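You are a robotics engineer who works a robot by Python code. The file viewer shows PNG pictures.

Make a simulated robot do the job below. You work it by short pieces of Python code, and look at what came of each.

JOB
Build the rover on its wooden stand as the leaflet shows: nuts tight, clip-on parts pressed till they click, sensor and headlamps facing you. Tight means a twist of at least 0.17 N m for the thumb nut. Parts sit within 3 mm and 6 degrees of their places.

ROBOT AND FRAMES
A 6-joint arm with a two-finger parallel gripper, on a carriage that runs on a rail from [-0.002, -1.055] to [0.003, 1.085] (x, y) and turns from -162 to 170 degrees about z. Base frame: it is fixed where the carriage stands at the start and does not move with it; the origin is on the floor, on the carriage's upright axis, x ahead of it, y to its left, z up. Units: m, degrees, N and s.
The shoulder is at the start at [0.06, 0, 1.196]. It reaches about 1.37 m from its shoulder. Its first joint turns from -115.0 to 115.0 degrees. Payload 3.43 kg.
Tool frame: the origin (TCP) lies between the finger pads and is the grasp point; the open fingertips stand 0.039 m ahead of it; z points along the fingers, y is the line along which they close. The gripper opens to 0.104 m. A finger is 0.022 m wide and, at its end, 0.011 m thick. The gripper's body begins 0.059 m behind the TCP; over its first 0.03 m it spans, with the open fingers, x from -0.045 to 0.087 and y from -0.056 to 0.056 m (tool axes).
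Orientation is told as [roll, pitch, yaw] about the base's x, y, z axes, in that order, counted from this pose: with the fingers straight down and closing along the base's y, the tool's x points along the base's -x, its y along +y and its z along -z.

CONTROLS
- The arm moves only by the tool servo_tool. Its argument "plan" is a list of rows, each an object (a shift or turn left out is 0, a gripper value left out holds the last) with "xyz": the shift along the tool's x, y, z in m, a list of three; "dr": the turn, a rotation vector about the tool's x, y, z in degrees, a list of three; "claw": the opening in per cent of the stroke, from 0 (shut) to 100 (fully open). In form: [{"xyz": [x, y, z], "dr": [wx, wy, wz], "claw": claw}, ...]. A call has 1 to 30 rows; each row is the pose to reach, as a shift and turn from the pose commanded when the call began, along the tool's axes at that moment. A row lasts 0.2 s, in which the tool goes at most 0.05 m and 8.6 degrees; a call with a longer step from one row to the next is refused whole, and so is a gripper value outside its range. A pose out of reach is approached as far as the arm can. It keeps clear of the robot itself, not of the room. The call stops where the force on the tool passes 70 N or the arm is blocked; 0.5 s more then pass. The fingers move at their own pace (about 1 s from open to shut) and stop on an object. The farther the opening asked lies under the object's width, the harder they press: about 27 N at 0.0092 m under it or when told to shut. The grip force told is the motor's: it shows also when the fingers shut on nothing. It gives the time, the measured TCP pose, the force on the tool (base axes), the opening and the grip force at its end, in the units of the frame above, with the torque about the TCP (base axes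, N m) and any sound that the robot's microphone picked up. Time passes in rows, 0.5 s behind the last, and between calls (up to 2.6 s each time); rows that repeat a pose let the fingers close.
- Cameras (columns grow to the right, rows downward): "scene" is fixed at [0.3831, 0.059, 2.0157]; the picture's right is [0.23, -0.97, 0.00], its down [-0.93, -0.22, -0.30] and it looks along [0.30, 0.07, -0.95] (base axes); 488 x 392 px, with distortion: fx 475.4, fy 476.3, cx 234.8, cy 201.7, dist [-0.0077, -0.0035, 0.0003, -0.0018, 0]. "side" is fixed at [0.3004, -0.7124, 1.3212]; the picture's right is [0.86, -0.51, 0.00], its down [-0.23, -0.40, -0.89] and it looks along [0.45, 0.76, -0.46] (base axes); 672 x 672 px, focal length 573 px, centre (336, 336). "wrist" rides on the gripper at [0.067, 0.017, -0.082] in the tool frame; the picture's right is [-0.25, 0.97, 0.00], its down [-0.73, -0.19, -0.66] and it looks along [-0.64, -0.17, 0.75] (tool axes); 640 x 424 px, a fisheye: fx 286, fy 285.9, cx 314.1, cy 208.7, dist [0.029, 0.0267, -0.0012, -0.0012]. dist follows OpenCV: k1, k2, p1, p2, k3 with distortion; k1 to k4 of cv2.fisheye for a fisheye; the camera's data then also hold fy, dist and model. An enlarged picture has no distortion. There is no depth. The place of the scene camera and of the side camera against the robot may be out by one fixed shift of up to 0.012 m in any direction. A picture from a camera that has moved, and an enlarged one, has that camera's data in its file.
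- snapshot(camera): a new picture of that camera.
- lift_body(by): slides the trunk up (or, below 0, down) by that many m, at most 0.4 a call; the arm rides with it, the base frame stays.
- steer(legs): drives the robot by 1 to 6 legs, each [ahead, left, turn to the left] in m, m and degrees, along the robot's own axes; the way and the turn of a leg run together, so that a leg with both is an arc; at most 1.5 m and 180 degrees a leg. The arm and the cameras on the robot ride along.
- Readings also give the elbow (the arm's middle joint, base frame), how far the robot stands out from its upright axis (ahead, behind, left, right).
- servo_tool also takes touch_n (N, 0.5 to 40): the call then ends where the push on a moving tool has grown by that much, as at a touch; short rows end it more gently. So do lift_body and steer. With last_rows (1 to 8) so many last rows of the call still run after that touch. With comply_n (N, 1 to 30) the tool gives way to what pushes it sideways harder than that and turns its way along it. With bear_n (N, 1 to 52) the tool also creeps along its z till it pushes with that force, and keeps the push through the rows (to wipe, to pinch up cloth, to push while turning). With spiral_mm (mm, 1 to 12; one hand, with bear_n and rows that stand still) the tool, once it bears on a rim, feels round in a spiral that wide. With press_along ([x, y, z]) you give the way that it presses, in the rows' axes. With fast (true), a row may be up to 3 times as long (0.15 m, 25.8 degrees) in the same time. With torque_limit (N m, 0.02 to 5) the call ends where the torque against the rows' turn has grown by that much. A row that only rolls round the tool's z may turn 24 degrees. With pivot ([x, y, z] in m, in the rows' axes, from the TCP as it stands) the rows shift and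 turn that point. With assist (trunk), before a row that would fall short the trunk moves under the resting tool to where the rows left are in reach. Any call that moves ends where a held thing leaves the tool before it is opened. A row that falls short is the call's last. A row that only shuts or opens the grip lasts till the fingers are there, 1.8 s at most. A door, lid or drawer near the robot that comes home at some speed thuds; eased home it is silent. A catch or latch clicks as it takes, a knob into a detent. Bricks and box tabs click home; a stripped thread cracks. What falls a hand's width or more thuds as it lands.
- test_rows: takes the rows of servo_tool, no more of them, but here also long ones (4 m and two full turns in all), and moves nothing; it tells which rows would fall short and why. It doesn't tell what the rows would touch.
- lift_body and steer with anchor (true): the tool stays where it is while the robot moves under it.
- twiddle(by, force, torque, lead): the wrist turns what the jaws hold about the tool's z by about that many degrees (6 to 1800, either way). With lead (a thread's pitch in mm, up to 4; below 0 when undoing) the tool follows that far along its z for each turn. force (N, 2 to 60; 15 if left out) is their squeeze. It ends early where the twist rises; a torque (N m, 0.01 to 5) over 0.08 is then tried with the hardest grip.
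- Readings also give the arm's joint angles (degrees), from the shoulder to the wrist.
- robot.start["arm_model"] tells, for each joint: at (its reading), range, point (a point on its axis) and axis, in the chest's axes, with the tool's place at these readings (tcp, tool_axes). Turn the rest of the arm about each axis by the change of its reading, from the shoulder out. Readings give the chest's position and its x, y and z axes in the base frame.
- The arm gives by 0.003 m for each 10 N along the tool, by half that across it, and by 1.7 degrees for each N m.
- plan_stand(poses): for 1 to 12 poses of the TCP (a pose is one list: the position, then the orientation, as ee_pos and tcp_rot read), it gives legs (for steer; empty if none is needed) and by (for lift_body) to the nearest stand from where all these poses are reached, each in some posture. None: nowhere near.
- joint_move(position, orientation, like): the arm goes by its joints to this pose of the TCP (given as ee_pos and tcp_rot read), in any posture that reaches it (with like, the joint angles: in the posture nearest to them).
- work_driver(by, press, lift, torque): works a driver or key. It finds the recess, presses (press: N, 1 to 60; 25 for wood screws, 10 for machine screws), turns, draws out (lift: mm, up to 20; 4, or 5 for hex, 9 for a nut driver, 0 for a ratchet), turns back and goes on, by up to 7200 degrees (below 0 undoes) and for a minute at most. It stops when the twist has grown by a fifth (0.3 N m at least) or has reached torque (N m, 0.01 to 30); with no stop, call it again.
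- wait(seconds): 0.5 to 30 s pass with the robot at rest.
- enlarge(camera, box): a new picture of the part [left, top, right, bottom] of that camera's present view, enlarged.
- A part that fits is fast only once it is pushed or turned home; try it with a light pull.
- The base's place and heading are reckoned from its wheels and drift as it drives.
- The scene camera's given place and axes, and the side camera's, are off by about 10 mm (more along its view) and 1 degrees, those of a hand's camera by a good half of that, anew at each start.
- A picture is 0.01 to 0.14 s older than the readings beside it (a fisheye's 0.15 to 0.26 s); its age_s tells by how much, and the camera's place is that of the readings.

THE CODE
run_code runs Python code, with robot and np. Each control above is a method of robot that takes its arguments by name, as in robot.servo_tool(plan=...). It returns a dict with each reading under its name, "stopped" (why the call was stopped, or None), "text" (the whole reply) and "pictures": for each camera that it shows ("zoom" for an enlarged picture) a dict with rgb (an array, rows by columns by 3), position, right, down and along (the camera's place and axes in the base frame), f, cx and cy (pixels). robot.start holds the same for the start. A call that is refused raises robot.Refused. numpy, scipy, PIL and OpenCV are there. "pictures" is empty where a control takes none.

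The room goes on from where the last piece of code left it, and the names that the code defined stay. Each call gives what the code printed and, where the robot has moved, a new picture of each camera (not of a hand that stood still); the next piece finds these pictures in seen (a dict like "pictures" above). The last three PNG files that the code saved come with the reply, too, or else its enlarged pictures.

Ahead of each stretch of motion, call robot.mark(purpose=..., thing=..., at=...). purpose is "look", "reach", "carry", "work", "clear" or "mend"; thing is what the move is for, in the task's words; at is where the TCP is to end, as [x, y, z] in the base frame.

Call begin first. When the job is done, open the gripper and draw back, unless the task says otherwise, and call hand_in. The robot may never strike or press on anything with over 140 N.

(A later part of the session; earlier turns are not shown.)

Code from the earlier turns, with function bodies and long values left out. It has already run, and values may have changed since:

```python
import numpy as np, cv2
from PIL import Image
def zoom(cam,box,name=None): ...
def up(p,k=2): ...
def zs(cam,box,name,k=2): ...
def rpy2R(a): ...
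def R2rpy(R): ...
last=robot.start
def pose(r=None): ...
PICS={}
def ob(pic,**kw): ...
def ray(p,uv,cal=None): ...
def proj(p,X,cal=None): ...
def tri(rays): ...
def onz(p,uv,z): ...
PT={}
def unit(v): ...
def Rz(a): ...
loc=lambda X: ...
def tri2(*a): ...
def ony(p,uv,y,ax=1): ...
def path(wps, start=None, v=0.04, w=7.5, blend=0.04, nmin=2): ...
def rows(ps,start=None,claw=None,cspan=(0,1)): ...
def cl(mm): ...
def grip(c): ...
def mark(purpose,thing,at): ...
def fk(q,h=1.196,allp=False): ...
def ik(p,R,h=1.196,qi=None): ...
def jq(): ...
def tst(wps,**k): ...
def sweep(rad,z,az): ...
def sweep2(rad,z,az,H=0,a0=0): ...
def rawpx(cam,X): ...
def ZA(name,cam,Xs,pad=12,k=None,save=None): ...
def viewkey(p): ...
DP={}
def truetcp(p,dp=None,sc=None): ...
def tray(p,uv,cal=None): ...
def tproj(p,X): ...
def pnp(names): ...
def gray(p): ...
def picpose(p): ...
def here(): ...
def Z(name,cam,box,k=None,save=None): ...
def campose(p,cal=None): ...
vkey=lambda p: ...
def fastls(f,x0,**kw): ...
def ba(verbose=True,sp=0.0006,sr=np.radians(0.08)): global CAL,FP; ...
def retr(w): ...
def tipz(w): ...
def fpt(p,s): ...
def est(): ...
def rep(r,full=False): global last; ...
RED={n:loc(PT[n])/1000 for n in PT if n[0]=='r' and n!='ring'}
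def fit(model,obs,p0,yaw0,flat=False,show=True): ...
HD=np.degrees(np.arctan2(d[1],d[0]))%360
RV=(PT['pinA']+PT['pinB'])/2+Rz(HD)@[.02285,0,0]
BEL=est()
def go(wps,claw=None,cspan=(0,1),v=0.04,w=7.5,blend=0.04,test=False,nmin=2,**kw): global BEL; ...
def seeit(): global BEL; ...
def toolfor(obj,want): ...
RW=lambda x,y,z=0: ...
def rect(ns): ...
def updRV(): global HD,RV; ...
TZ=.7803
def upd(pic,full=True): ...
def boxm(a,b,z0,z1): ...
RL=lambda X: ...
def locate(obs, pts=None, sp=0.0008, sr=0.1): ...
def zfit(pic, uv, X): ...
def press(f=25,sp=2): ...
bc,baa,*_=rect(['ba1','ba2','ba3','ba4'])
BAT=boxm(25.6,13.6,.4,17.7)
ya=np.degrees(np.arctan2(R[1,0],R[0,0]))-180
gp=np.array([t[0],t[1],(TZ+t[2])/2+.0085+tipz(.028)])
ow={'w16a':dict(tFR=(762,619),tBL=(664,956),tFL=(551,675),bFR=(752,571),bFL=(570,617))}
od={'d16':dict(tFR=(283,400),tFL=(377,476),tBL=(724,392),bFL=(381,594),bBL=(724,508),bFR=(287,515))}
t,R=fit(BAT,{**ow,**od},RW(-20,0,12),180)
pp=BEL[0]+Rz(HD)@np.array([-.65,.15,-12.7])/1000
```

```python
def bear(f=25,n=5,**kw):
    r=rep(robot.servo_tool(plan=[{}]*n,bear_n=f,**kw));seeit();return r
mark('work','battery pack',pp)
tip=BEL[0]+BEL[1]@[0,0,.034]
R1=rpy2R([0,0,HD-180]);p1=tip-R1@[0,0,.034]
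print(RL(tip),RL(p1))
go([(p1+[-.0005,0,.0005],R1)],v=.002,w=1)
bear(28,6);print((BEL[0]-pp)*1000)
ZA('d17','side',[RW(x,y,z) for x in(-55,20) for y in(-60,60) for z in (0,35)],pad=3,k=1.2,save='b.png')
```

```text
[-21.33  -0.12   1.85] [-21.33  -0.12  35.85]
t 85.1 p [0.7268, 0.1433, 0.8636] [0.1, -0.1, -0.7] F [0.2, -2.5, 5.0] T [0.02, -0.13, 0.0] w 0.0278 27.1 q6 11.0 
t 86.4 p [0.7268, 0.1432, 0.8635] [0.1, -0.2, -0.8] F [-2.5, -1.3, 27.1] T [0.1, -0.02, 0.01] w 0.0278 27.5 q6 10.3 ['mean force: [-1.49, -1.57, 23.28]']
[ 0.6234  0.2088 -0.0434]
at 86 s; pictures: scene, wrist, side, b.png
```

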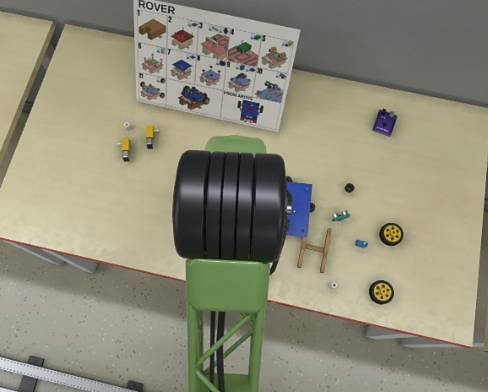

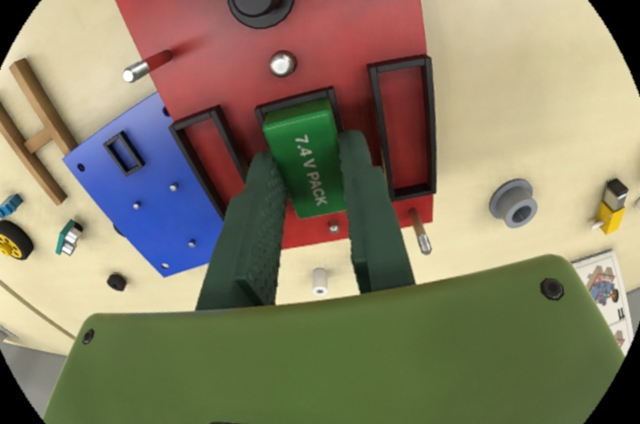

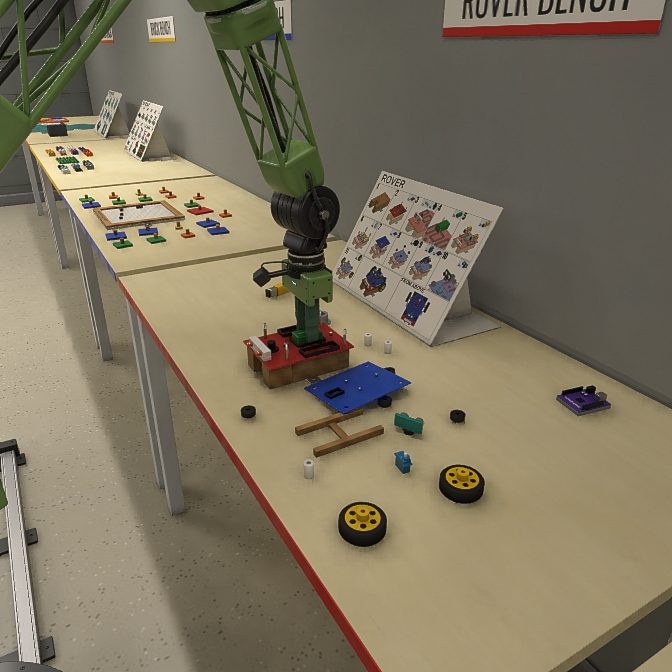

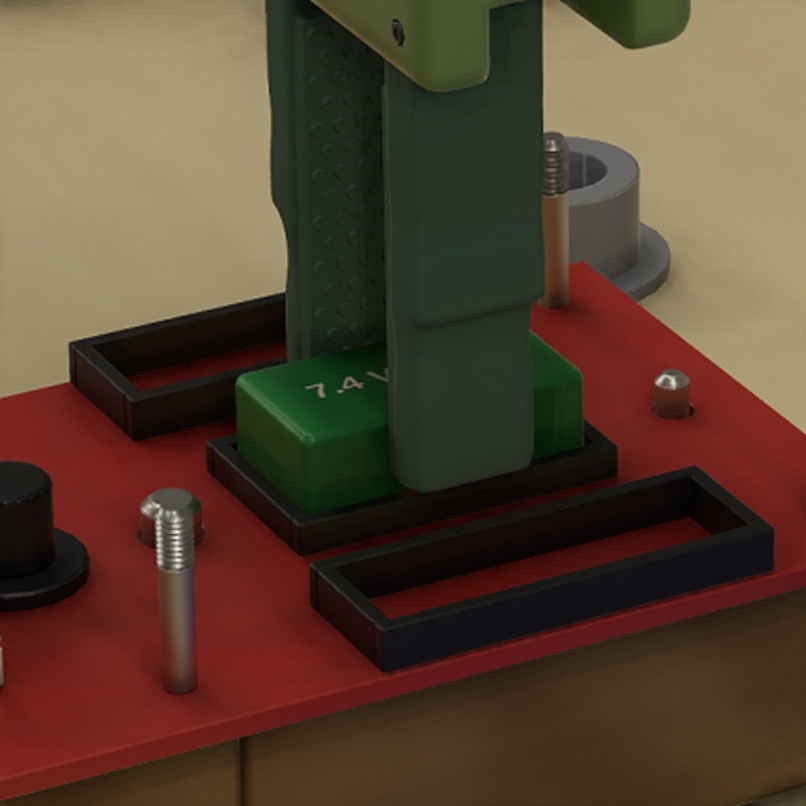

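```python
for n,uv in dict(tFR=(235,378),tFL=(312,442),tBL=(584,378)).items():
    X,e=zfit('d17',uv,RW(*(BAT[n]*1000+[-20,0,0])));print(n,RL(X),round(e*1000,2))
def unload():
    f=last['contact_force'][2]
    d=max(0,f-1)*.0003
    r=rep(robot.servo_tool(plan=[{'xyz':[0,0,-d/2]},{'xyz':[0,0,-d]}]));seeit()
mark('clear','battery pack',BEL[0]+[0,0,.05])
unload()
if last['contact_force'][2]<6:
    grip(cl(35))
    mc,ma,*_=rect(['mA1','mA4','mA3','mA2']);ma=15.6
    gA=mc+Rz(ma)@[-.006,0,0]
    mark('reach','gear motor',[gA[0],gA[1],TZ+.036])
    go([(BEL[0]+[0,0,.055],None),([gA[0]-.01,gA[1]-.04,.905],[0,0,ma]),([gA[0],gA[1],TZ+.07],None)],claw=cl(30),cspan=(.3,1),blend=.025)
    Z('w18a','wrist',[130,20,440,260],k=2,save='a.png')
    ZA('d18','side',[RW(x,y,z) for x in(-85,85) for y in(-60,60) for z in (0,32)],pad=3,k=1.5,save='b.png')
```

```text
tFR [  5.43 -13.52  18.83] 0.18
tFL [ 5.24 13.78 18.98] 0.41
tBL [-45.62  13.61  18.17] 0.02
t 87.0 p [0.7268, 0.1433, 0.8636] [0.1, -0.3, -0.8] F [-1.0, -3.3, 5.6] T [-0.05, -0.1, 0.06] w 0.0278 26.7 q6 11.0 
t 88.0 p [0.7267, 0.1434, 0.8639] [-0.1, -0.3, -0.7] F [0.1, 0.0, -0.1] T [-0.01, 0.0, 0.0] w 0.0347 0.1 q6 11.2 ['mean force: [-0.43, -0.86, -0.12]']
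t 91.1 p [0.8323, 0.4858, 0.8444] [0.0, 0.3, 15.3] F [-1.1, 0.4, -0.2] T [0.0, -0.01, -0.03] w 0.0301 0.1 q6 15.2
at 91 s; pictures: scene, wrist, side, a.png, b.png
```

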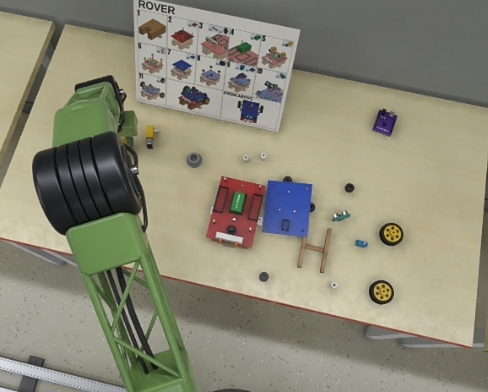

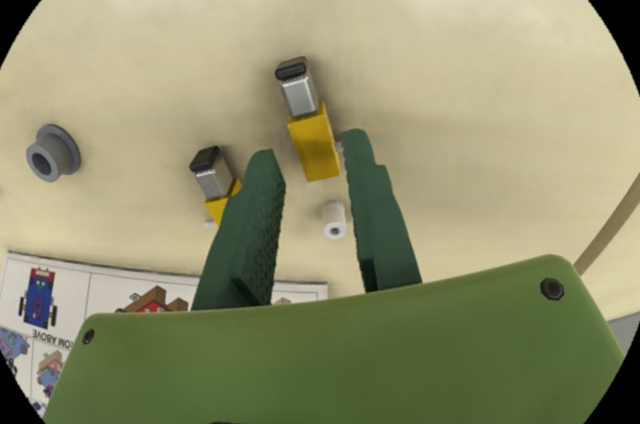

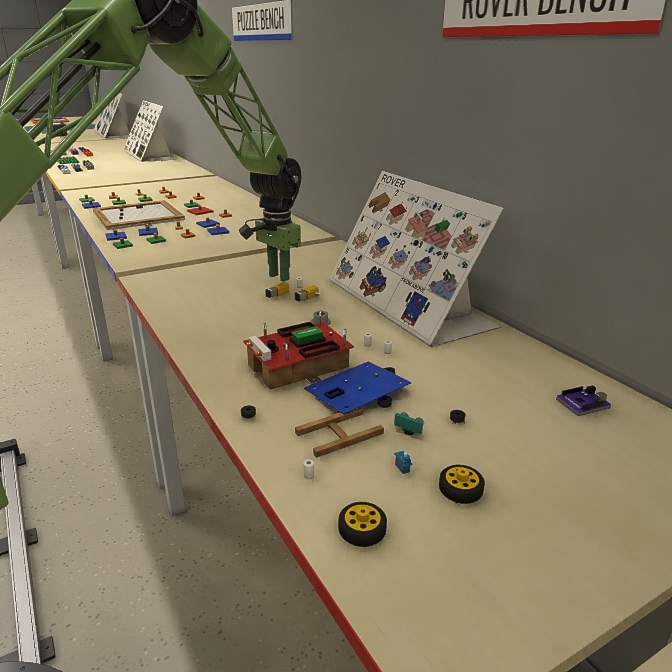

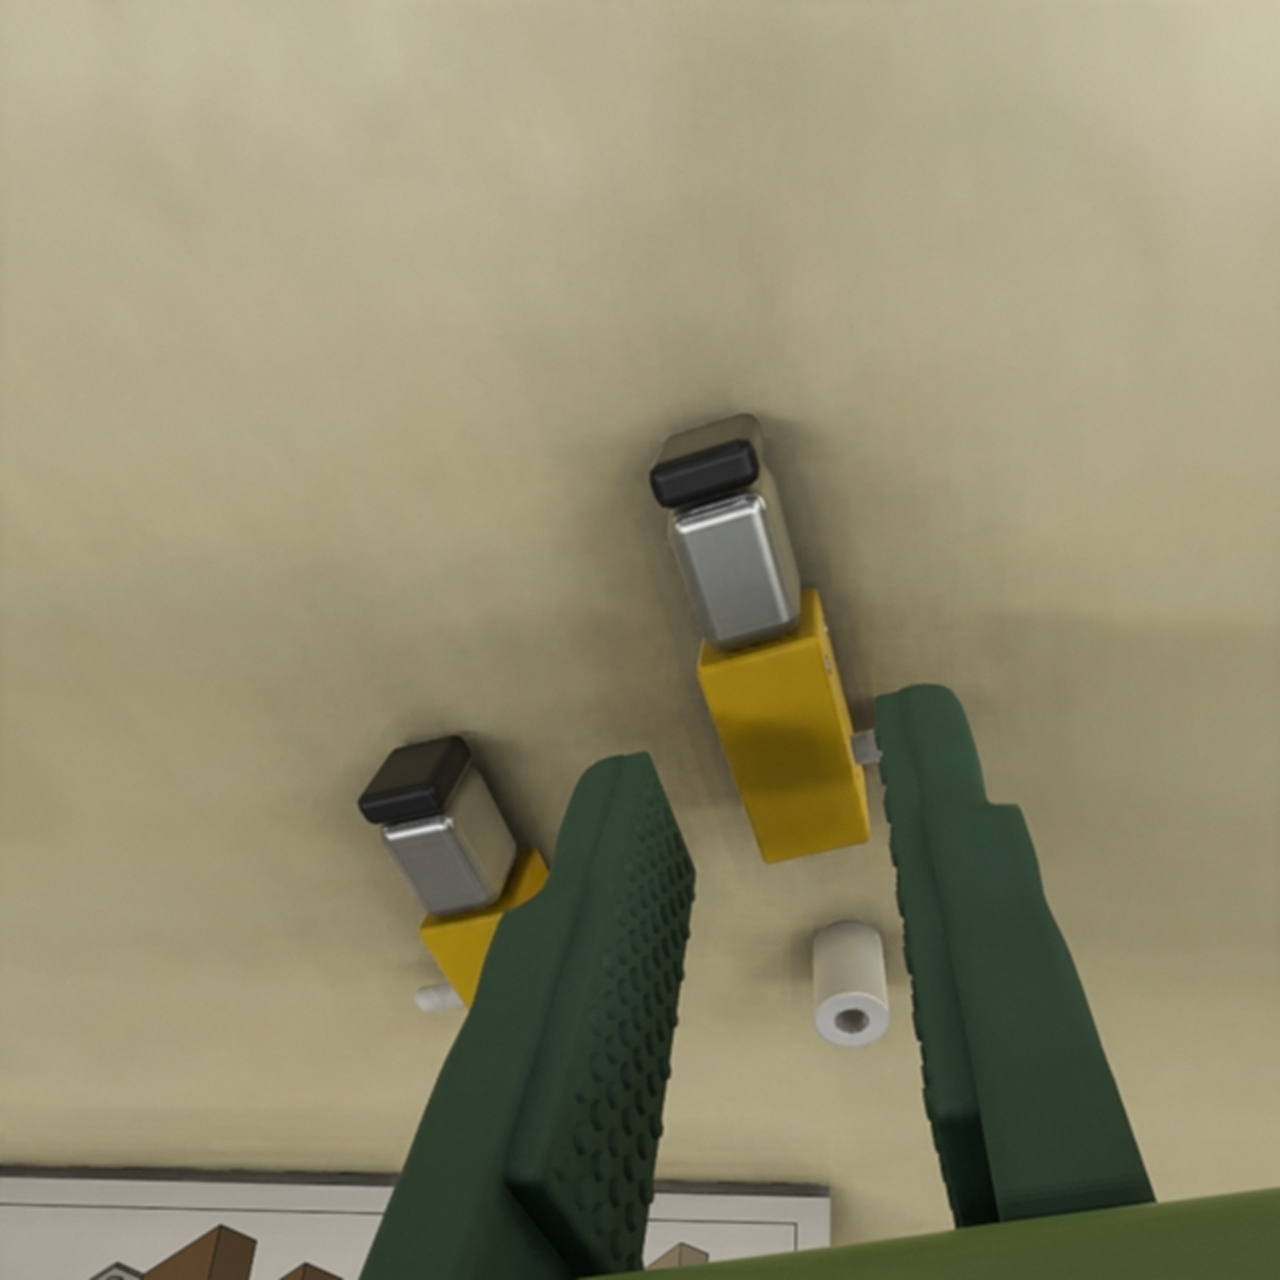

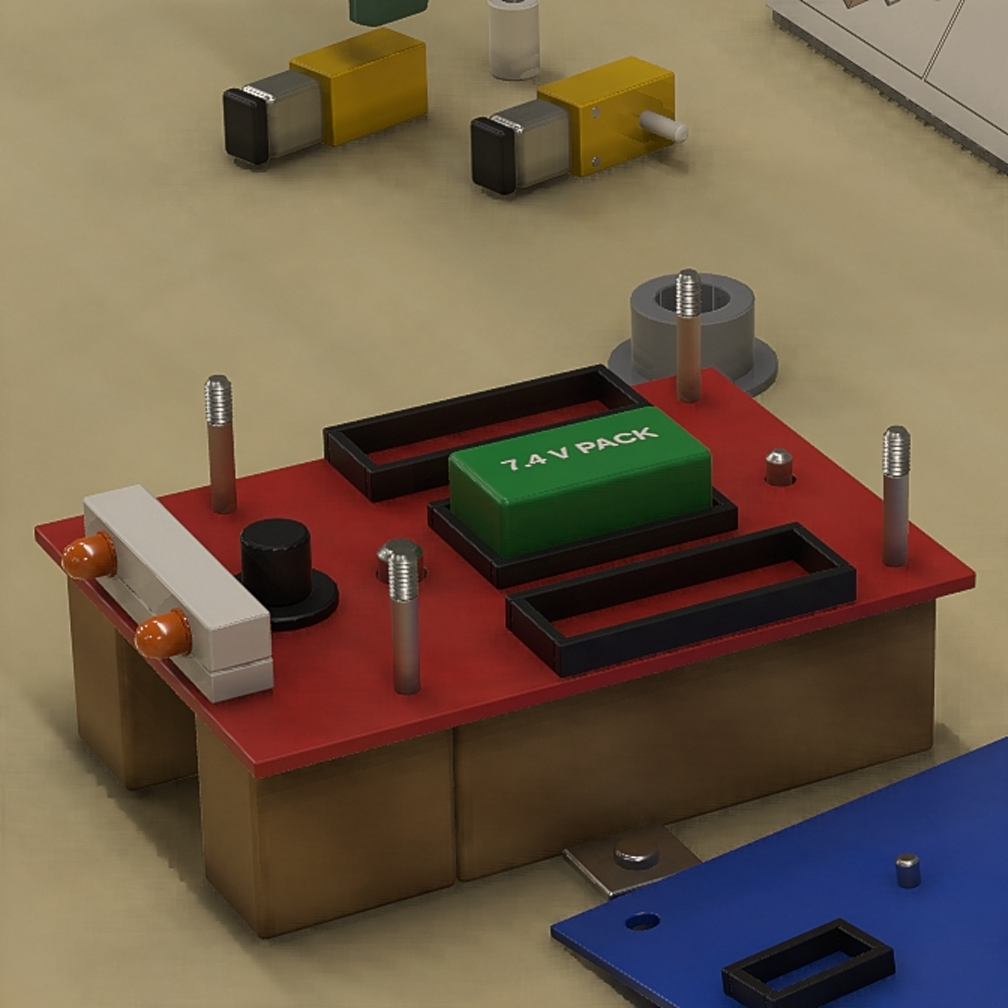

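```python
ob('w18a',mA1=(697,668),mA2=(820,638),mA3=(870,841),mA4=(766,863),sp1=(852,1020),mB1=(420,930),mBs=(419,998))
ba(verbose=False);seeit();print(BEL[0],DP[vkey('w18a')]*1000)
mc,ma,mb,*_=rect(['mA1','mA4','mA3','mA2']);print(mc,ma,mb)
ML=lambda X:((X-[mc[0],mc[1],TZ])@Rz(ma)*1000).round(1)
print('shaft',ML(PT['mAs']))
for uv in [(653,474),(757,446)]:print('cap',ML(onz('w18a',uv,TZ+.0205)))
print('bottom',ML(onz('w18a',(819,589),TZ)))
ZA('s18','scene',[RW(x,y,z) for x in(-85,85) for y in(-60,60) for z in (0,32)],pad=3,k=2.5,save='a.png')
```

```text
[0.8319 0.4868 0.8451] [-0.0428  0.3904 -0.2331  0.2694  0.1152 -0.4262]
[0.8367 0.4883 0.8018] 15.85 105.39
shaft [ 6.1 25.8 11.6]
cap [-45.   -6.6  20.5]
cap [-44.6   7.5  20.5]
bottom [-17.8   9.5   0. ]
at 91 s; pictures: a.png
```

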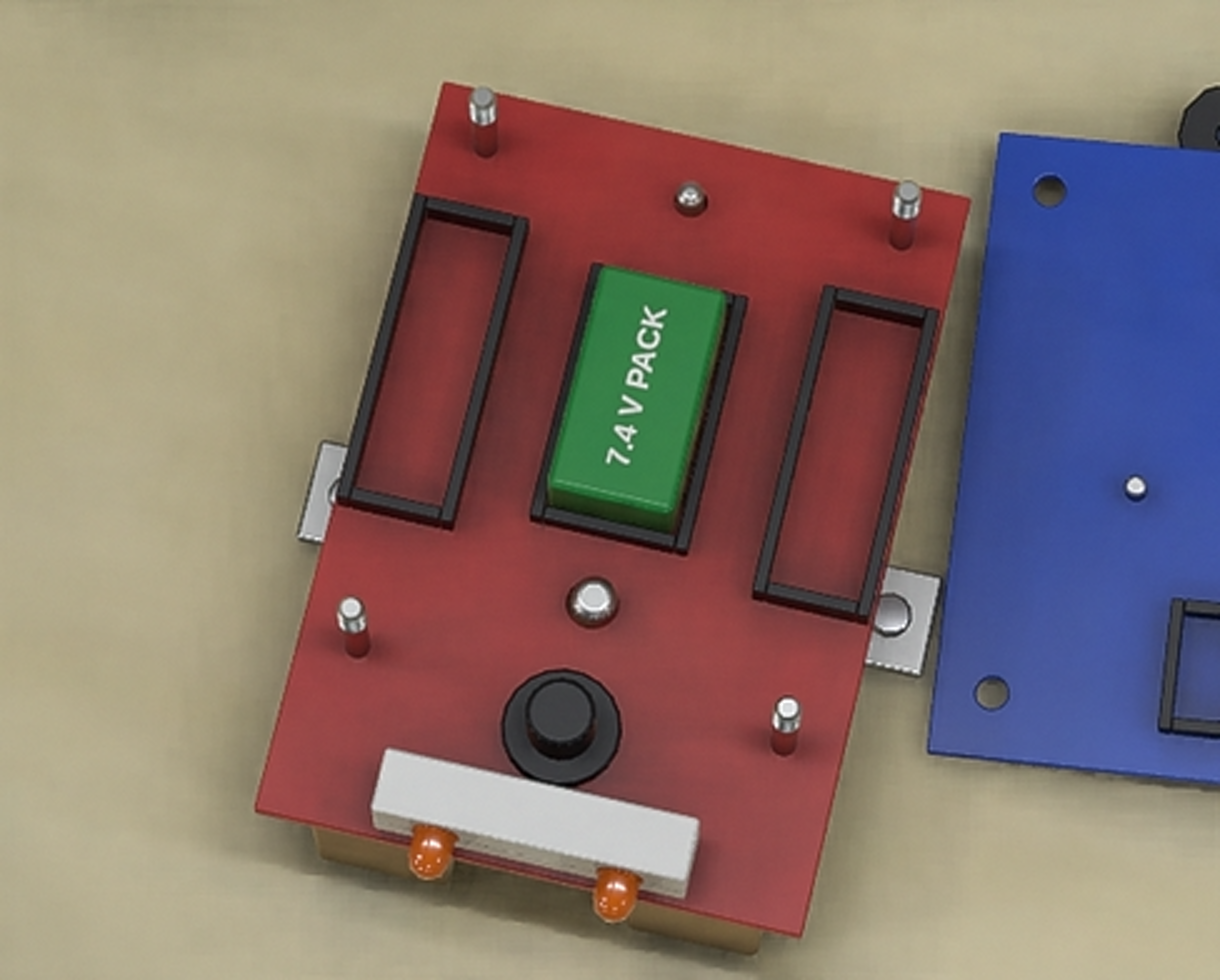

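```python
for n,a,b in [('Rc1',(802,936),(256,765)),('Rc2',(255,810),(34,526)),('Rc3',(444,81),(711,368)),('Rc4',(971,198),(976,573)),('FL',(678,512),(501,506)),('FR',(547,483),(448,452)),('BR',(602,265),(657,406)),('BL',(729,290),(712,450)),('bFL',(688,877),(210,628)),('bFR',(371,806),(83,497)),('bBR',(387,748),(137,486)),('bBL',(700,820),(271,616))]:
    X,e=tri2('s18',a,'d18',b);print(n,RL(X),round(e*1000,2),end='; ')
gp=mc+Rz(ma)@[-.010,0,0];dz=.0108+tipz(.0185);gp[2]=TZ+dz
mark('reach','gear motor',gp)
go([(gp+[0,0,.014],[0,0,ma-.2]),(gp,None)],v=.01,blend=.005)
grip(cl(5))
if .015<last['grip_width']<.021:
    tg=RW(-23.4,-46.1,0)+[0,0,dz]
    mark('carry','gear motor',tg)
    go([(gp+[0,-.005,.105],None),(tg+[0.0,.0,.06],[0,0,HD-180]),(tg+[0,0,.013],None)],blend=.025)
    Z('w19a','wrist',[110,0,420,290],k=2,save='a.png')
    ZA('d19','side',[RW(x,y,z) for x in(-65,20) for y in(-60,30) for z in (0,40)],pad=3,k=1.5,save='b.png')
```

```text
Rc1 [84.67 59.06 -0.22] 0.02; Rc2 [ 84.21 -60.67   0.26] 0.0; Rc3 [-85.93 -59.9   -0.19] 0.16; Rc4 [-85.19  59.92   0.1 ] 0.03; FL [ 5.35 13.57 18.65] 0.74; FR [  4.7  -14.94  18.89] 0.04; BR [-46.47 -14.42  18.07] 0.39; BL [-45.88  13.47  19.48] 0.34; bFL [81.97 33.25 18.38] 0.37; bFR [ 81.81 -35.07  18.14] 0.19; bBR [ 69.11 -34.83  17.86] 0.49; bBL [68.86 33.11 17.49] 0.08; t 92.8 p [0.827, 0.4855, 0.8162] [0.1, 0.2, 15.8] F [-0.2, 0.7, 0.4] T [0.01, -0.03, -0.01] w 0.0301 0.2 q6 14.7 
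t 93.3 p [0.8271, 0.4855, 0.816] [0.2, 0.2, 15.8] F [0.3, -0.1, -0.4] T [-0.03, 0.01, 0.0] w 0.0193 26.3 q6 14.7 ['mean force: [-0.17, 0.41, -0.12]']
t 96.4 p [0.7329, 0.1886, 0.8786] [-0.2, -0.1, 0.2] F [-0.2, -0.4, -1.0] T [0.0, -0.01, 0.01] w 0.0193 26.6 q6 13.9
at 96 s; pictures: scene, wrist, side, a.png, b.png
```

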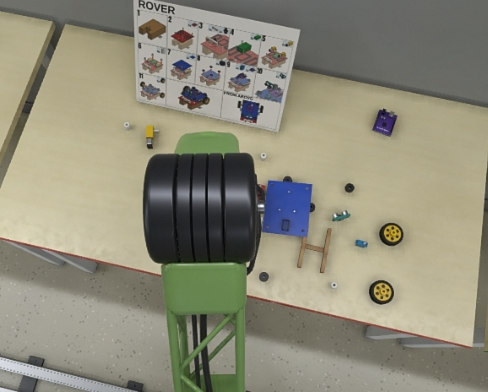

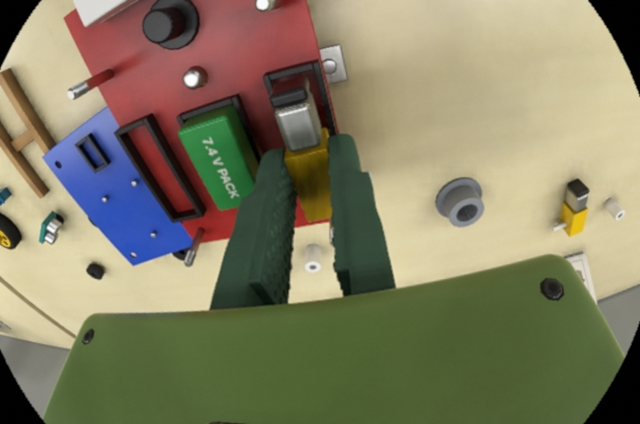

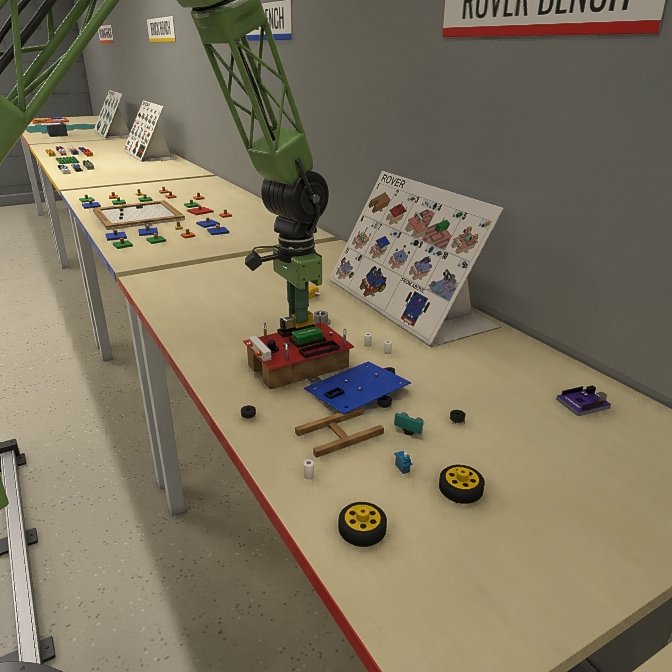

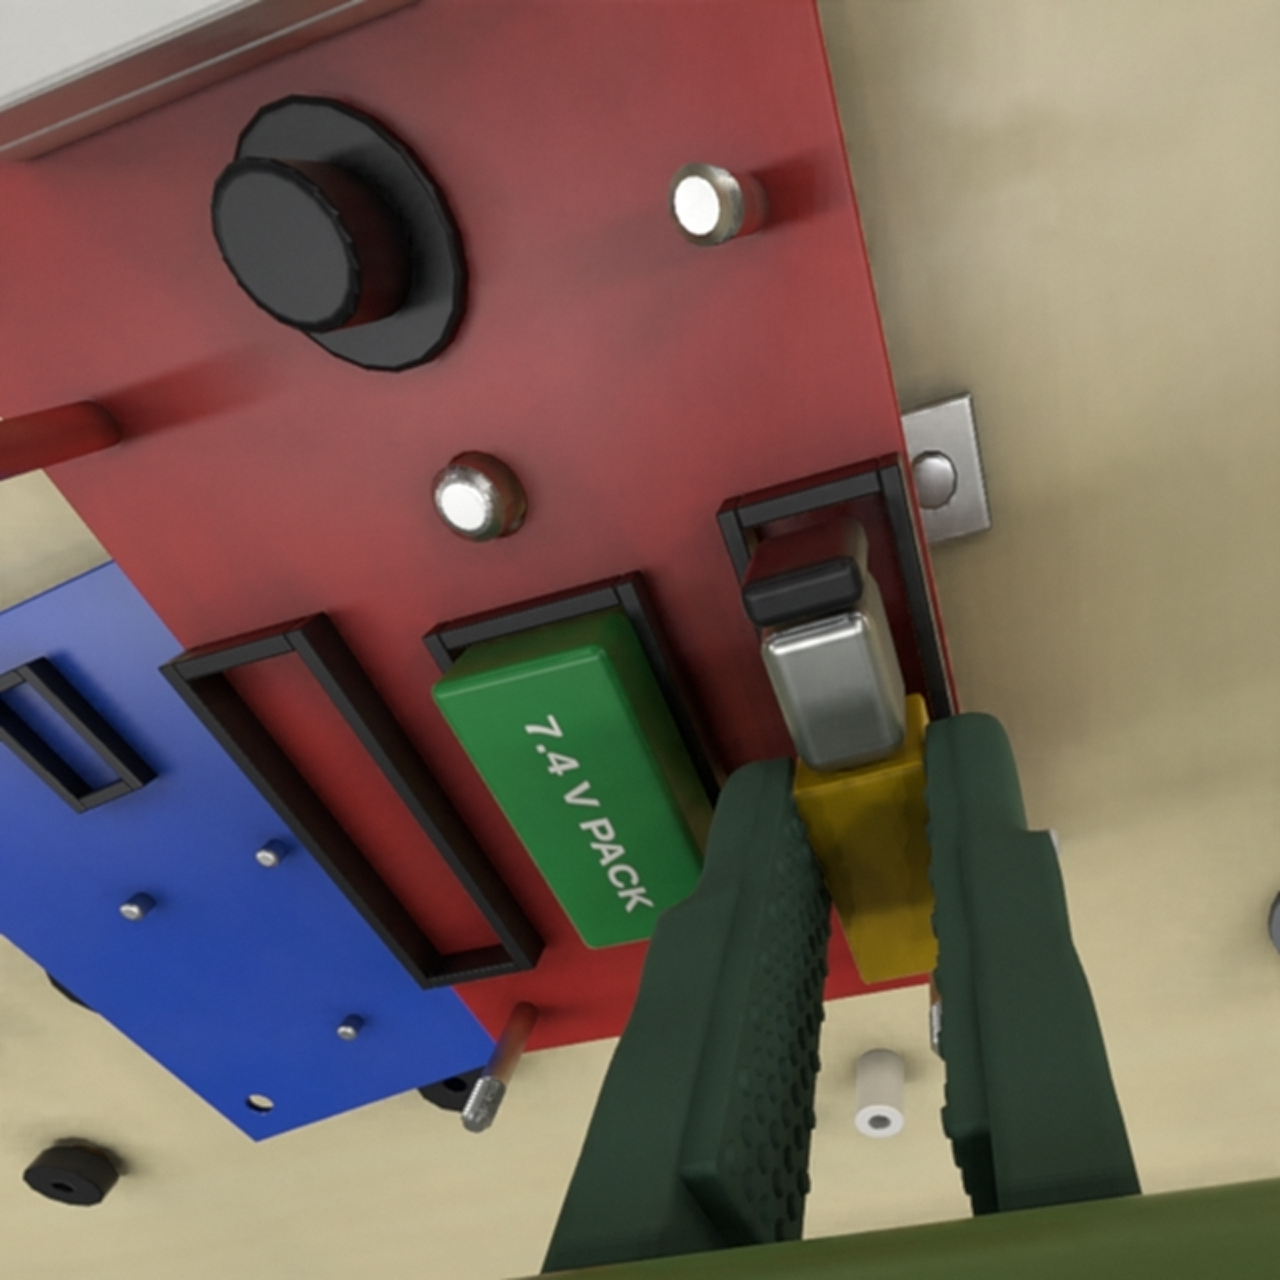

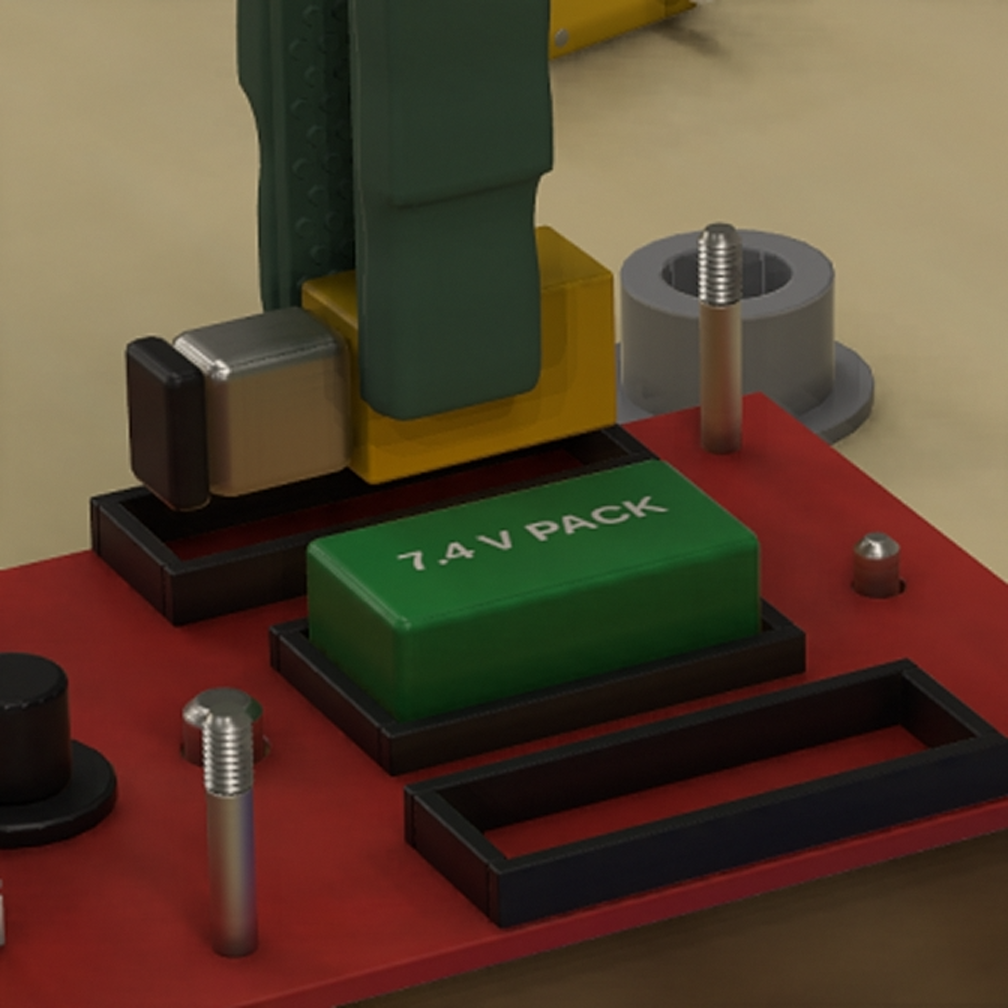

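```python
locate({'w19a':dict(pinA=(460,504),bp2=(266,857),bp3=(132,912),bp1=(346,1031),bh2=(260,1102),bc2=(257,1140),sp2=(879,1121),nut1=(62,1187))})
for sy,s in((1,'L'),(-1,'R')):
    for x,f in((15.3,'F'),(-55.3,'B')):
        RED['m'+s+f+'o']=np.array([x,sy*58.8,8])/1000;RED['m'+s+f+'i']=np.array([x,sy*33.2,8])/1000
RED['bFL']=np.array([9.4,17.4,6])/1000;RED['bFR']=np.array([9.4,-17.4,6])/1000
def setRV(t,R):
    global RV,HD
    RV=t;HD=np.degrees(np.arctan2(R[1,0],R[0,0]))%360
t,R=fit(RED,{'w19a':dict(rs2=(695,207),rs4=(474,1124),mRFo=(898,463),mRFi=(716,516),mLFo=(160,668),mLFi=(303,626),mLBo=(423,990),mLBi=(530,969),bFL=(422,640),bFR=(628,583)),'d19':dict(rs3=(719,229),rs1=(227,718),rc3=(764,393),mRFo=(90,498),mRFi=(170,575),mLFi=(404,790),mLFo=(498,875),mLBi=(909,659))},RV,HD,flat=True)
setRV(t,R)
MOT=boxm(18.4,9.1,0,21.6)
ow={'w19a':dict(tFL=(797,802),tBL=(865,984),bFR=(923,694))};od={'d19':dict(tFR=(302,283),tBR=(549,226),tBL=(613,273),bBL=(617,425),bFL=(371,485))}
t,R=fit(MOT,{**ow,**od},RW(-33,-46,12),180,flat=True);print(RL(t),RL(BEL[0]),R2rpy(BEL[1]))
for uv in [(743,592),(858,563)]:print('cap',RL(onz('w19a',uv,t[2]+.0205)))
for nm,uv in [('in',(742,529)),('in',(883,489))]:print(nm,RL(onz('w19a',uv,RV[2]+.008)))
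```

```text
dp [ 0.61 -0.14 -1.12  0.04  0.06 -0.09] []
fit [  0.7086   0.1439   0.8284 179.397 ] rms 2.4 [('w19a', 'mLBi', [4.0, -3.0]), ('d19', 'rs1', [-0.0, -6.0]), ('d19', 'mRFi', [6.0, 0.0])]
fit [  0.7422   0.1905   0.8406 180.3697] rms 3.2 [('w19a', 'tFL', [-2.0, -11.0])]
[-33.06 -46.97  12.2 ] [-24.33 -46.49  48.54] [-0.1813 -0.0506  0.0548]
cap [ 11.65 -39.49  32.7 ]
cap [ 11.58 -53.44  32.7 ]
in [ 12.68 -36.2    8.  ]
in [ 12.89 -56.43   8.  ]
at 96 s; pictures: none, as the robot has not moved
```

```python
pp=BEL[0]+Rz(HD)@np.array([-.4,.35,-12.4])/1000
mark('carry','gear motor',pp)
go([(pp+[0,0,.0095],[0,0,HD-180]),(pp+[0,0,-.002],None)],v=.004,blend=0,touch_n=4)
e=(est()[0]-pp)*1000;print(e)
if e[2]<4:
    mark('work','gear motor',pp)
    bear(22,5);print((BEL[0]-pp)*1000)
ZA('d20','side',[RW(x,y,z) for x in(-65,20) for y in(-60,30) for z in (0,40)],pad=3,k=1.2,save='b.png')
```

```text
t 98.3 p [0.7328, 0.1884, 0.8665] [0.3, 0.1, -0.9] F [0.1, -0.6, 0.5] T [0.01, -0.04, -0.01] w 0.0193 26.8 q6 13.4 ["stopped in row 6: the force on the tool changed by as much as was asked; the commanded pose now lies on the row's line, as far along as the tool got"]
[-0.5336 -0.983   1.7814]
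t 99.4 p [0.7327, 0.1884, 0.8662] [0.4, 0.0, -0.8] F [-1.1, -0.5, 21.7] T [-0.01, 0.02, -0.01] w 0.0193 26.9 q6 13.4 ['mean force: [-1.02, -0.12, 17.89]']
[-0.487  -0.6395  1.2085]
at 99 s; pictures: scene, wrist, side, b.png
```

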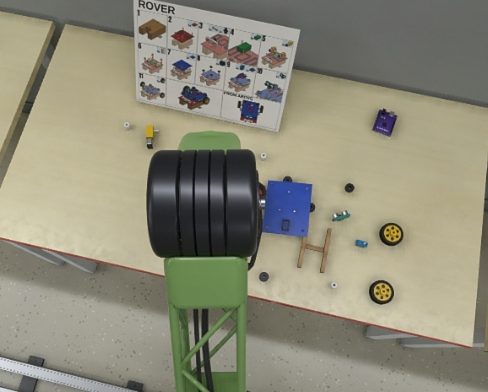

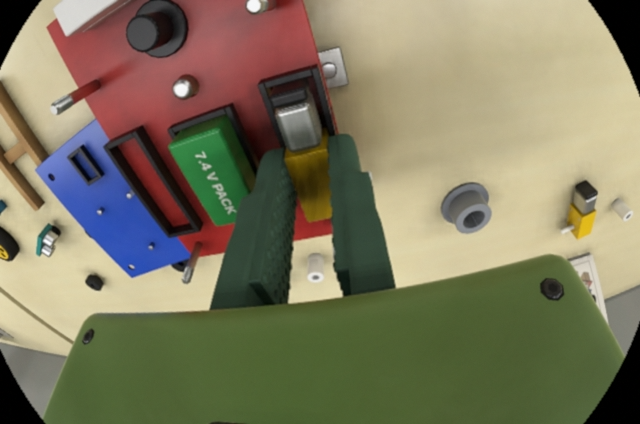

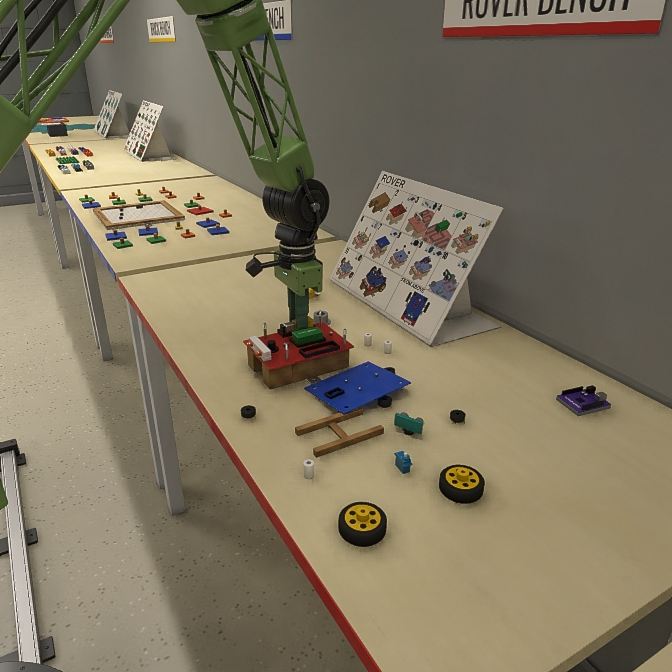

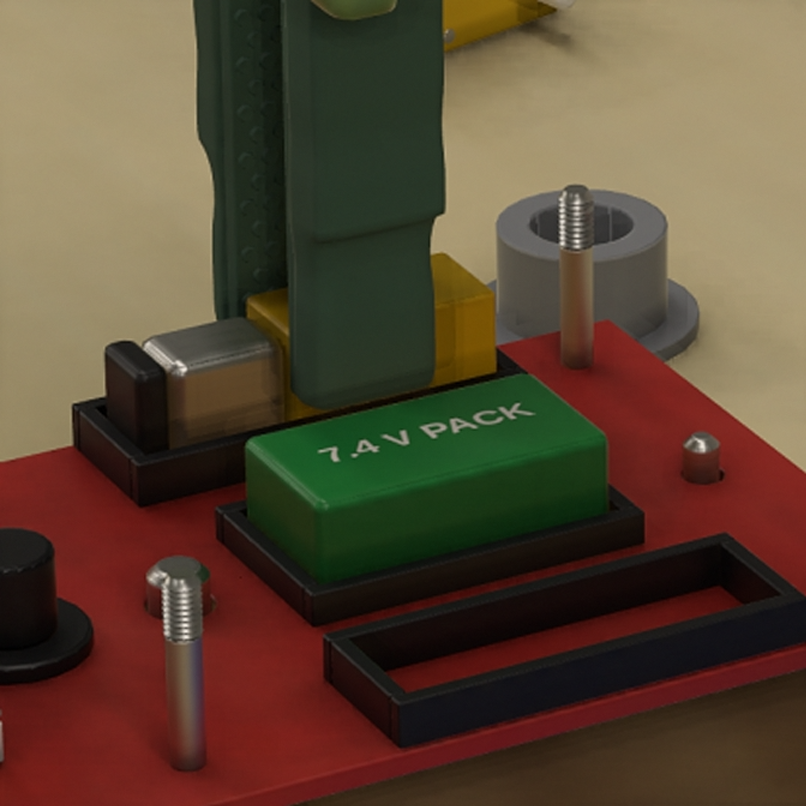

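```python
for n,uv in dict(tBR=(445,253),tBL=(495,291),tFR=(247,296)).items():
    X,e=zfit('d20',uv,RW(*(MOT[n]*1000+[-33.5,-46.2,0])));print(n,RL(X),round(e*1000,2))
mark('work','gear motor',pp)
bear(40,6);print((BEL[0]-pp)*1000)
ZA('d21','side',[RW(x,y,z) for x in(-65,20) for y in(-60,30) for z in (0,40)],pad=3,k=1.2)
a,b=gray(PICS['d20']),gray(PICS['d21'])
for nm,(x,y) in dict(motor=(390,240),cap=(110,315),plate=(560,480),finger=(300,190)).items():
    print(nm,cv2.phaseCorrelate(a[y-32:y+32,x-32:x+32].copy(),b[y-32:y+32,x-32:x+32].copy(),cv2.createHanningWindow((64,64),cv2.CV_32F)))
Image.fromarray(PICS['d21']['rgb']).save('b.png')
```

```text
tBR [-51.72 -55.39  21.87] 0.2
tBL [-51.67 -37.22  22.3 ] 0.26
tFR [-15.   -55.35  22.27] 0.11
t 100.8 p [0.7329, 0.1884, 0.866] [0.4, -0.1, -0.8] F [-2.0, -0.2, 39.3] T [-0.02, 0.04, 0.0] w 0.0193 26.3 q6 13.5 ['mean force: [-1.97, -0.39, 37.34]']
[-0.3057 -0.5882  1.0245]
motor ((0.026565955452735324, 0.14573654848818762), 1.0710637208539993)
cap ((0.7327770587355467, 0.6439991394978151), 1.2017158544622362)
plate ((-0.23680508479266393, -0.24065355135239486), 0.7791720237582922)
finger ((4.186780482048622, -0.25793069771377475), 0.2119489898905158)
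at 101 s; pictures: scene, wrist, side, b.png
```

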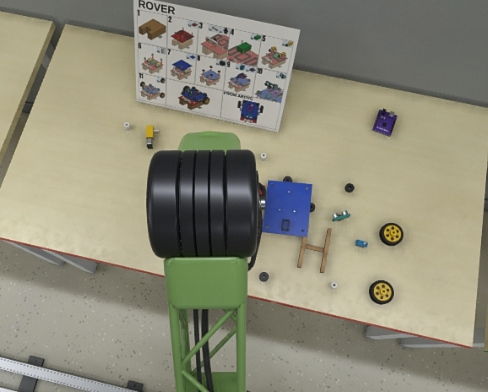

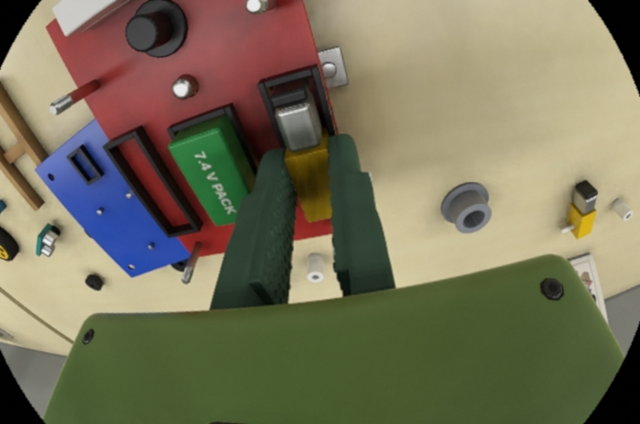

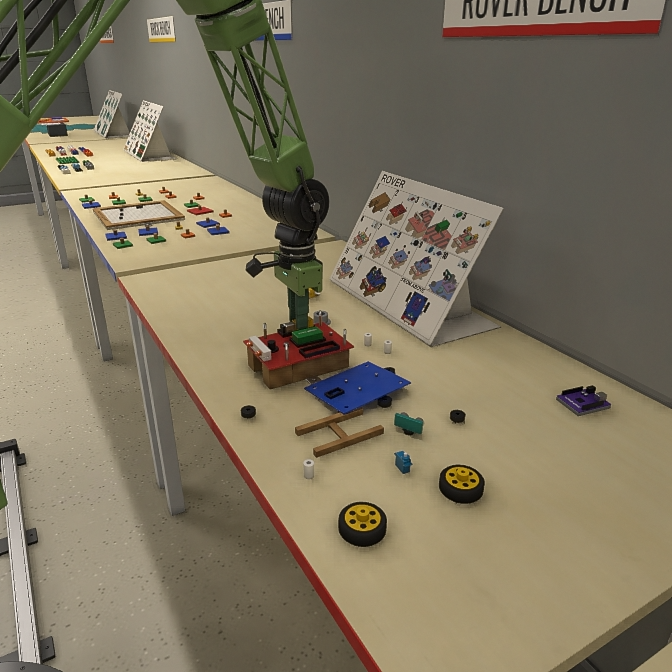

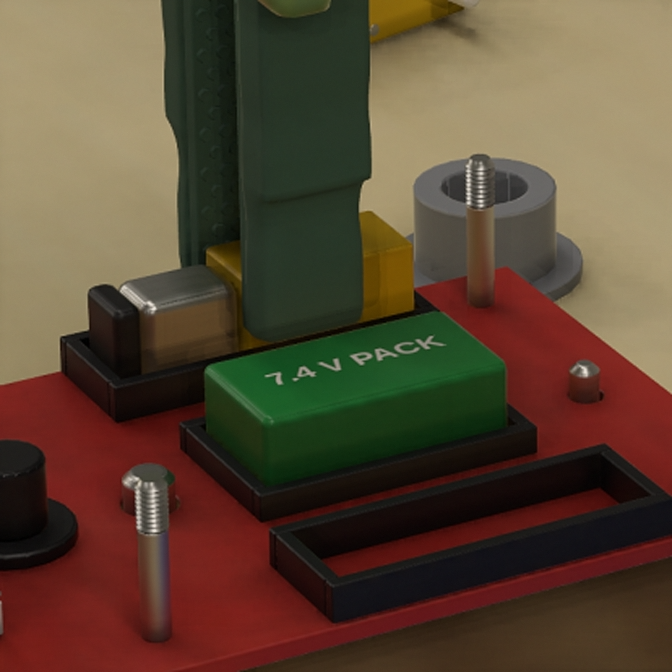

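```python
mark('clear','gear motor',BEL[0]+[0,0,.05])
bear(1,5)
if last['contact_force'][2]<6:
    grip(cl(26));seeit()
    mc,ma,mb,*_=rect(['mB1','mB4','mB3','mB2']);print(ma,mb)
    gA=mc+Rz(ma)@[-.010,0,0]
    mark('reach','gear motor',[gA[0],gA[1],TZ+.036])
    go([(BEL[0]+[0,0,.055],None),([gA[0]-.02,gA[1]-.03,.905],[0,0,ma]),([gA[0],gA[1],TZ+.07],None)],claw=cl(30),cspan=(.3,1),blend=.025)
    Z('w22a','wrist',[230,30,440,240],k=1.5,save='a.png')
```

```text
t 102.0 p [0.7331, 0.1885, 0.8664] [0.3, 0.1, -0.8] F [0.0, -0.8, 2.3] T [0.0, 0.01, 0.0] w 0.0193 27.5 q6 13.4 ['mean force: [-0.3, -0.26, 8.58]']
t 102.6 p [0.7326, 0.1891, 0.865] [0.3, 0.1, -0.8] F [0.6, 0.5, 0.6] T [-0.02, 0.0, -0.02] w 0.026 0.1 q6 13.4 ['mean force: [-0.49, 0.31, 0.98]']
14.25 104.6
t 105.2 p [0.8779, 0.4314, 0.8497] [-0.3, 0.0, 14.4] F [0.8, 0.7, -0.1] T [-0.04, 0.01, 0.04] w 0.03 0.2 q6 12.2
at 105 s; pictures: scene, wrist, side, a.png
```

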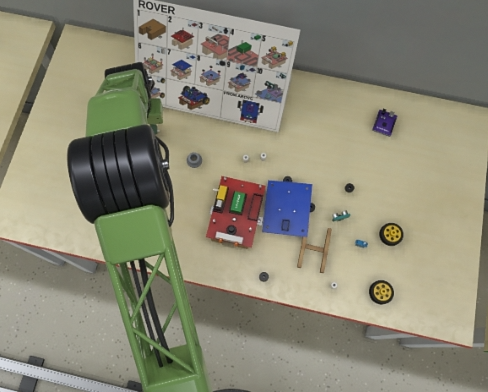

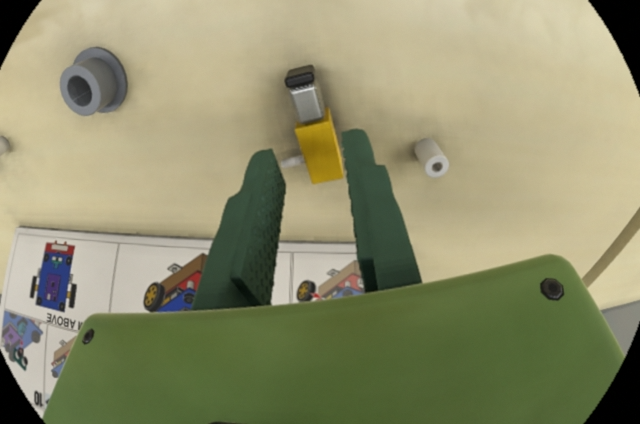

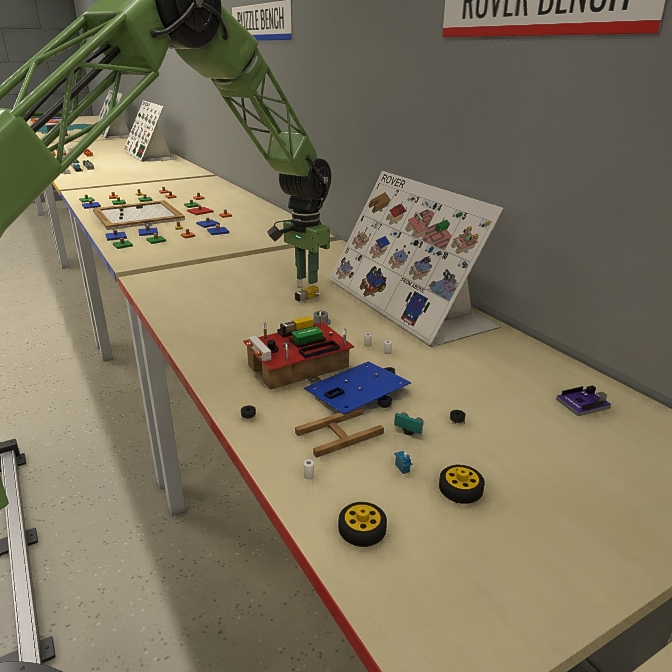

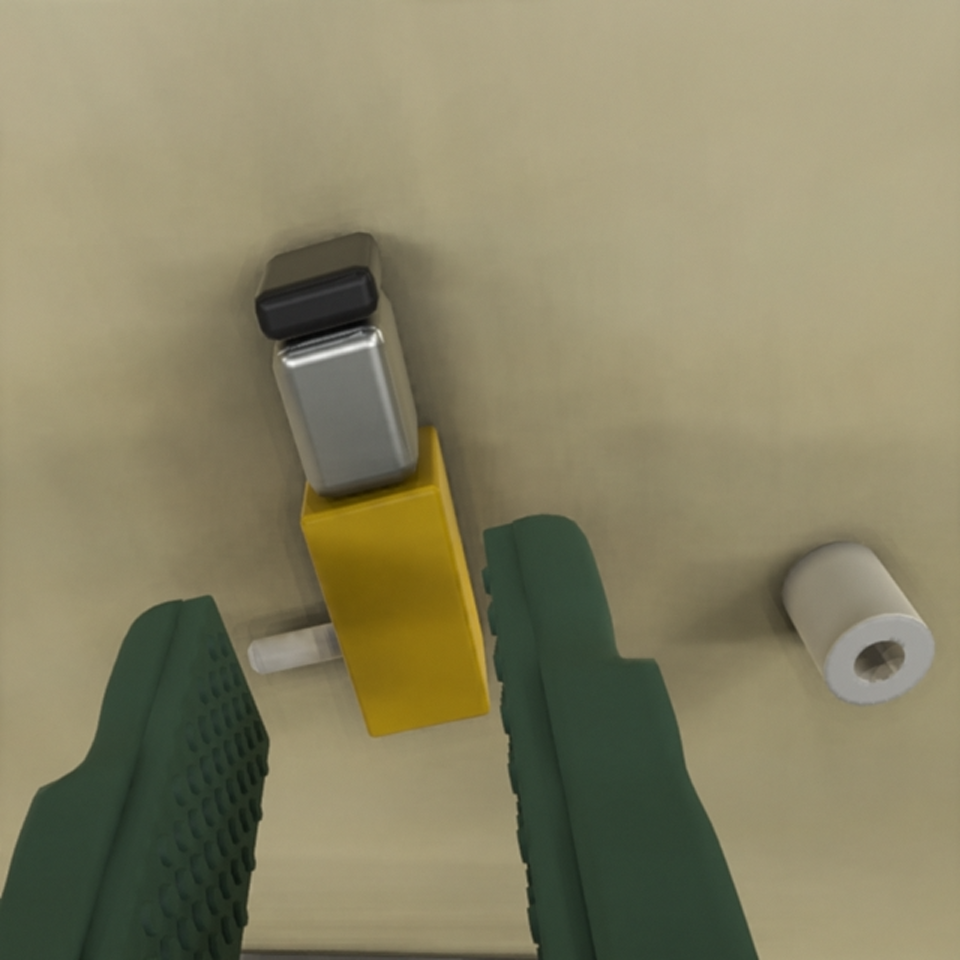

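```python
ob('w22a',mB1=(301,521),mB2=(437,487),mB3=(489,713),mB4=(371,738),sp1=(879,661),mBs=(251,658))
ba(verbose=False);seeit();print(BEL[0],DP[vkey('w22a')]*1000)
mc,ma,mb,*_=rect(['mB1','mB4','mB3','mB2']);print(mc,ma,mb)
gp=mc+Rz(ma)@[-.010,0,0];dz=.0108+tipz(.0185);gp[2]=TZ+dz
mark('reach','gear motor',gp)
go([(gp+[0,0,.014],[0,0,ma]),(gp,None)],v=.01,blend=.005)
grip(cl(5))
if .015<last['grip_width']<.021:
    tg=RW(-23.6,46.1,0)+[0,0,dz]
    mark('carry','gear motor',tg)
    go([(gp+[-.005,-.005,.105],None),(tg+[0.0,.0,.06],[0,0,HD-180]),(tg+[0,0,.0135],None)],blend=.025)
    Z('w23a','wrist',[200,0,510,290],k=2,save='a.png')
    ZA('d23','side',[RW(x,y,z) for x in(-85,45) for y in(0,60) for z in (0,40)],pad=3,k=1.5,save='b.png')
```

```text
[0.8778 0.4298 0.8503] [-0.8361 -1.8542  0.4477 -0.0621 -0.0048 -0.3599]
[0.8885 0.4337 0.8016] 14.23 104.59
t 106.7 p [0.8793, 0.4319, 0.814] [0.3, 0.0, 14.4] F [0.1, -0.4, 1.1] T [0.05, -0.03, -0.03] w 0.03 0.0 q6 11.5 
t 107.5 p [0.8792, 0.4319, 0.8141] [0.3, -0.1, 14.4] F [0.5, 0.4, 0.0] T [-0.02, 0.01, 0.01] w 0.0192 26.8 q6 11.5 ['mean force: [-0.02, 0.02, -0.17]']
t 111.0 p [0.7309, 0.0988, 0.8764] [0.0, 0.2, -0.4] F [0.1, 0.9, -0.9] T [-0.05, -0.01, -0.02] w 0.0189 26.7 q6 6.4
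at 111 s; pictures: scene, wrist, side, a.png, b.png
```

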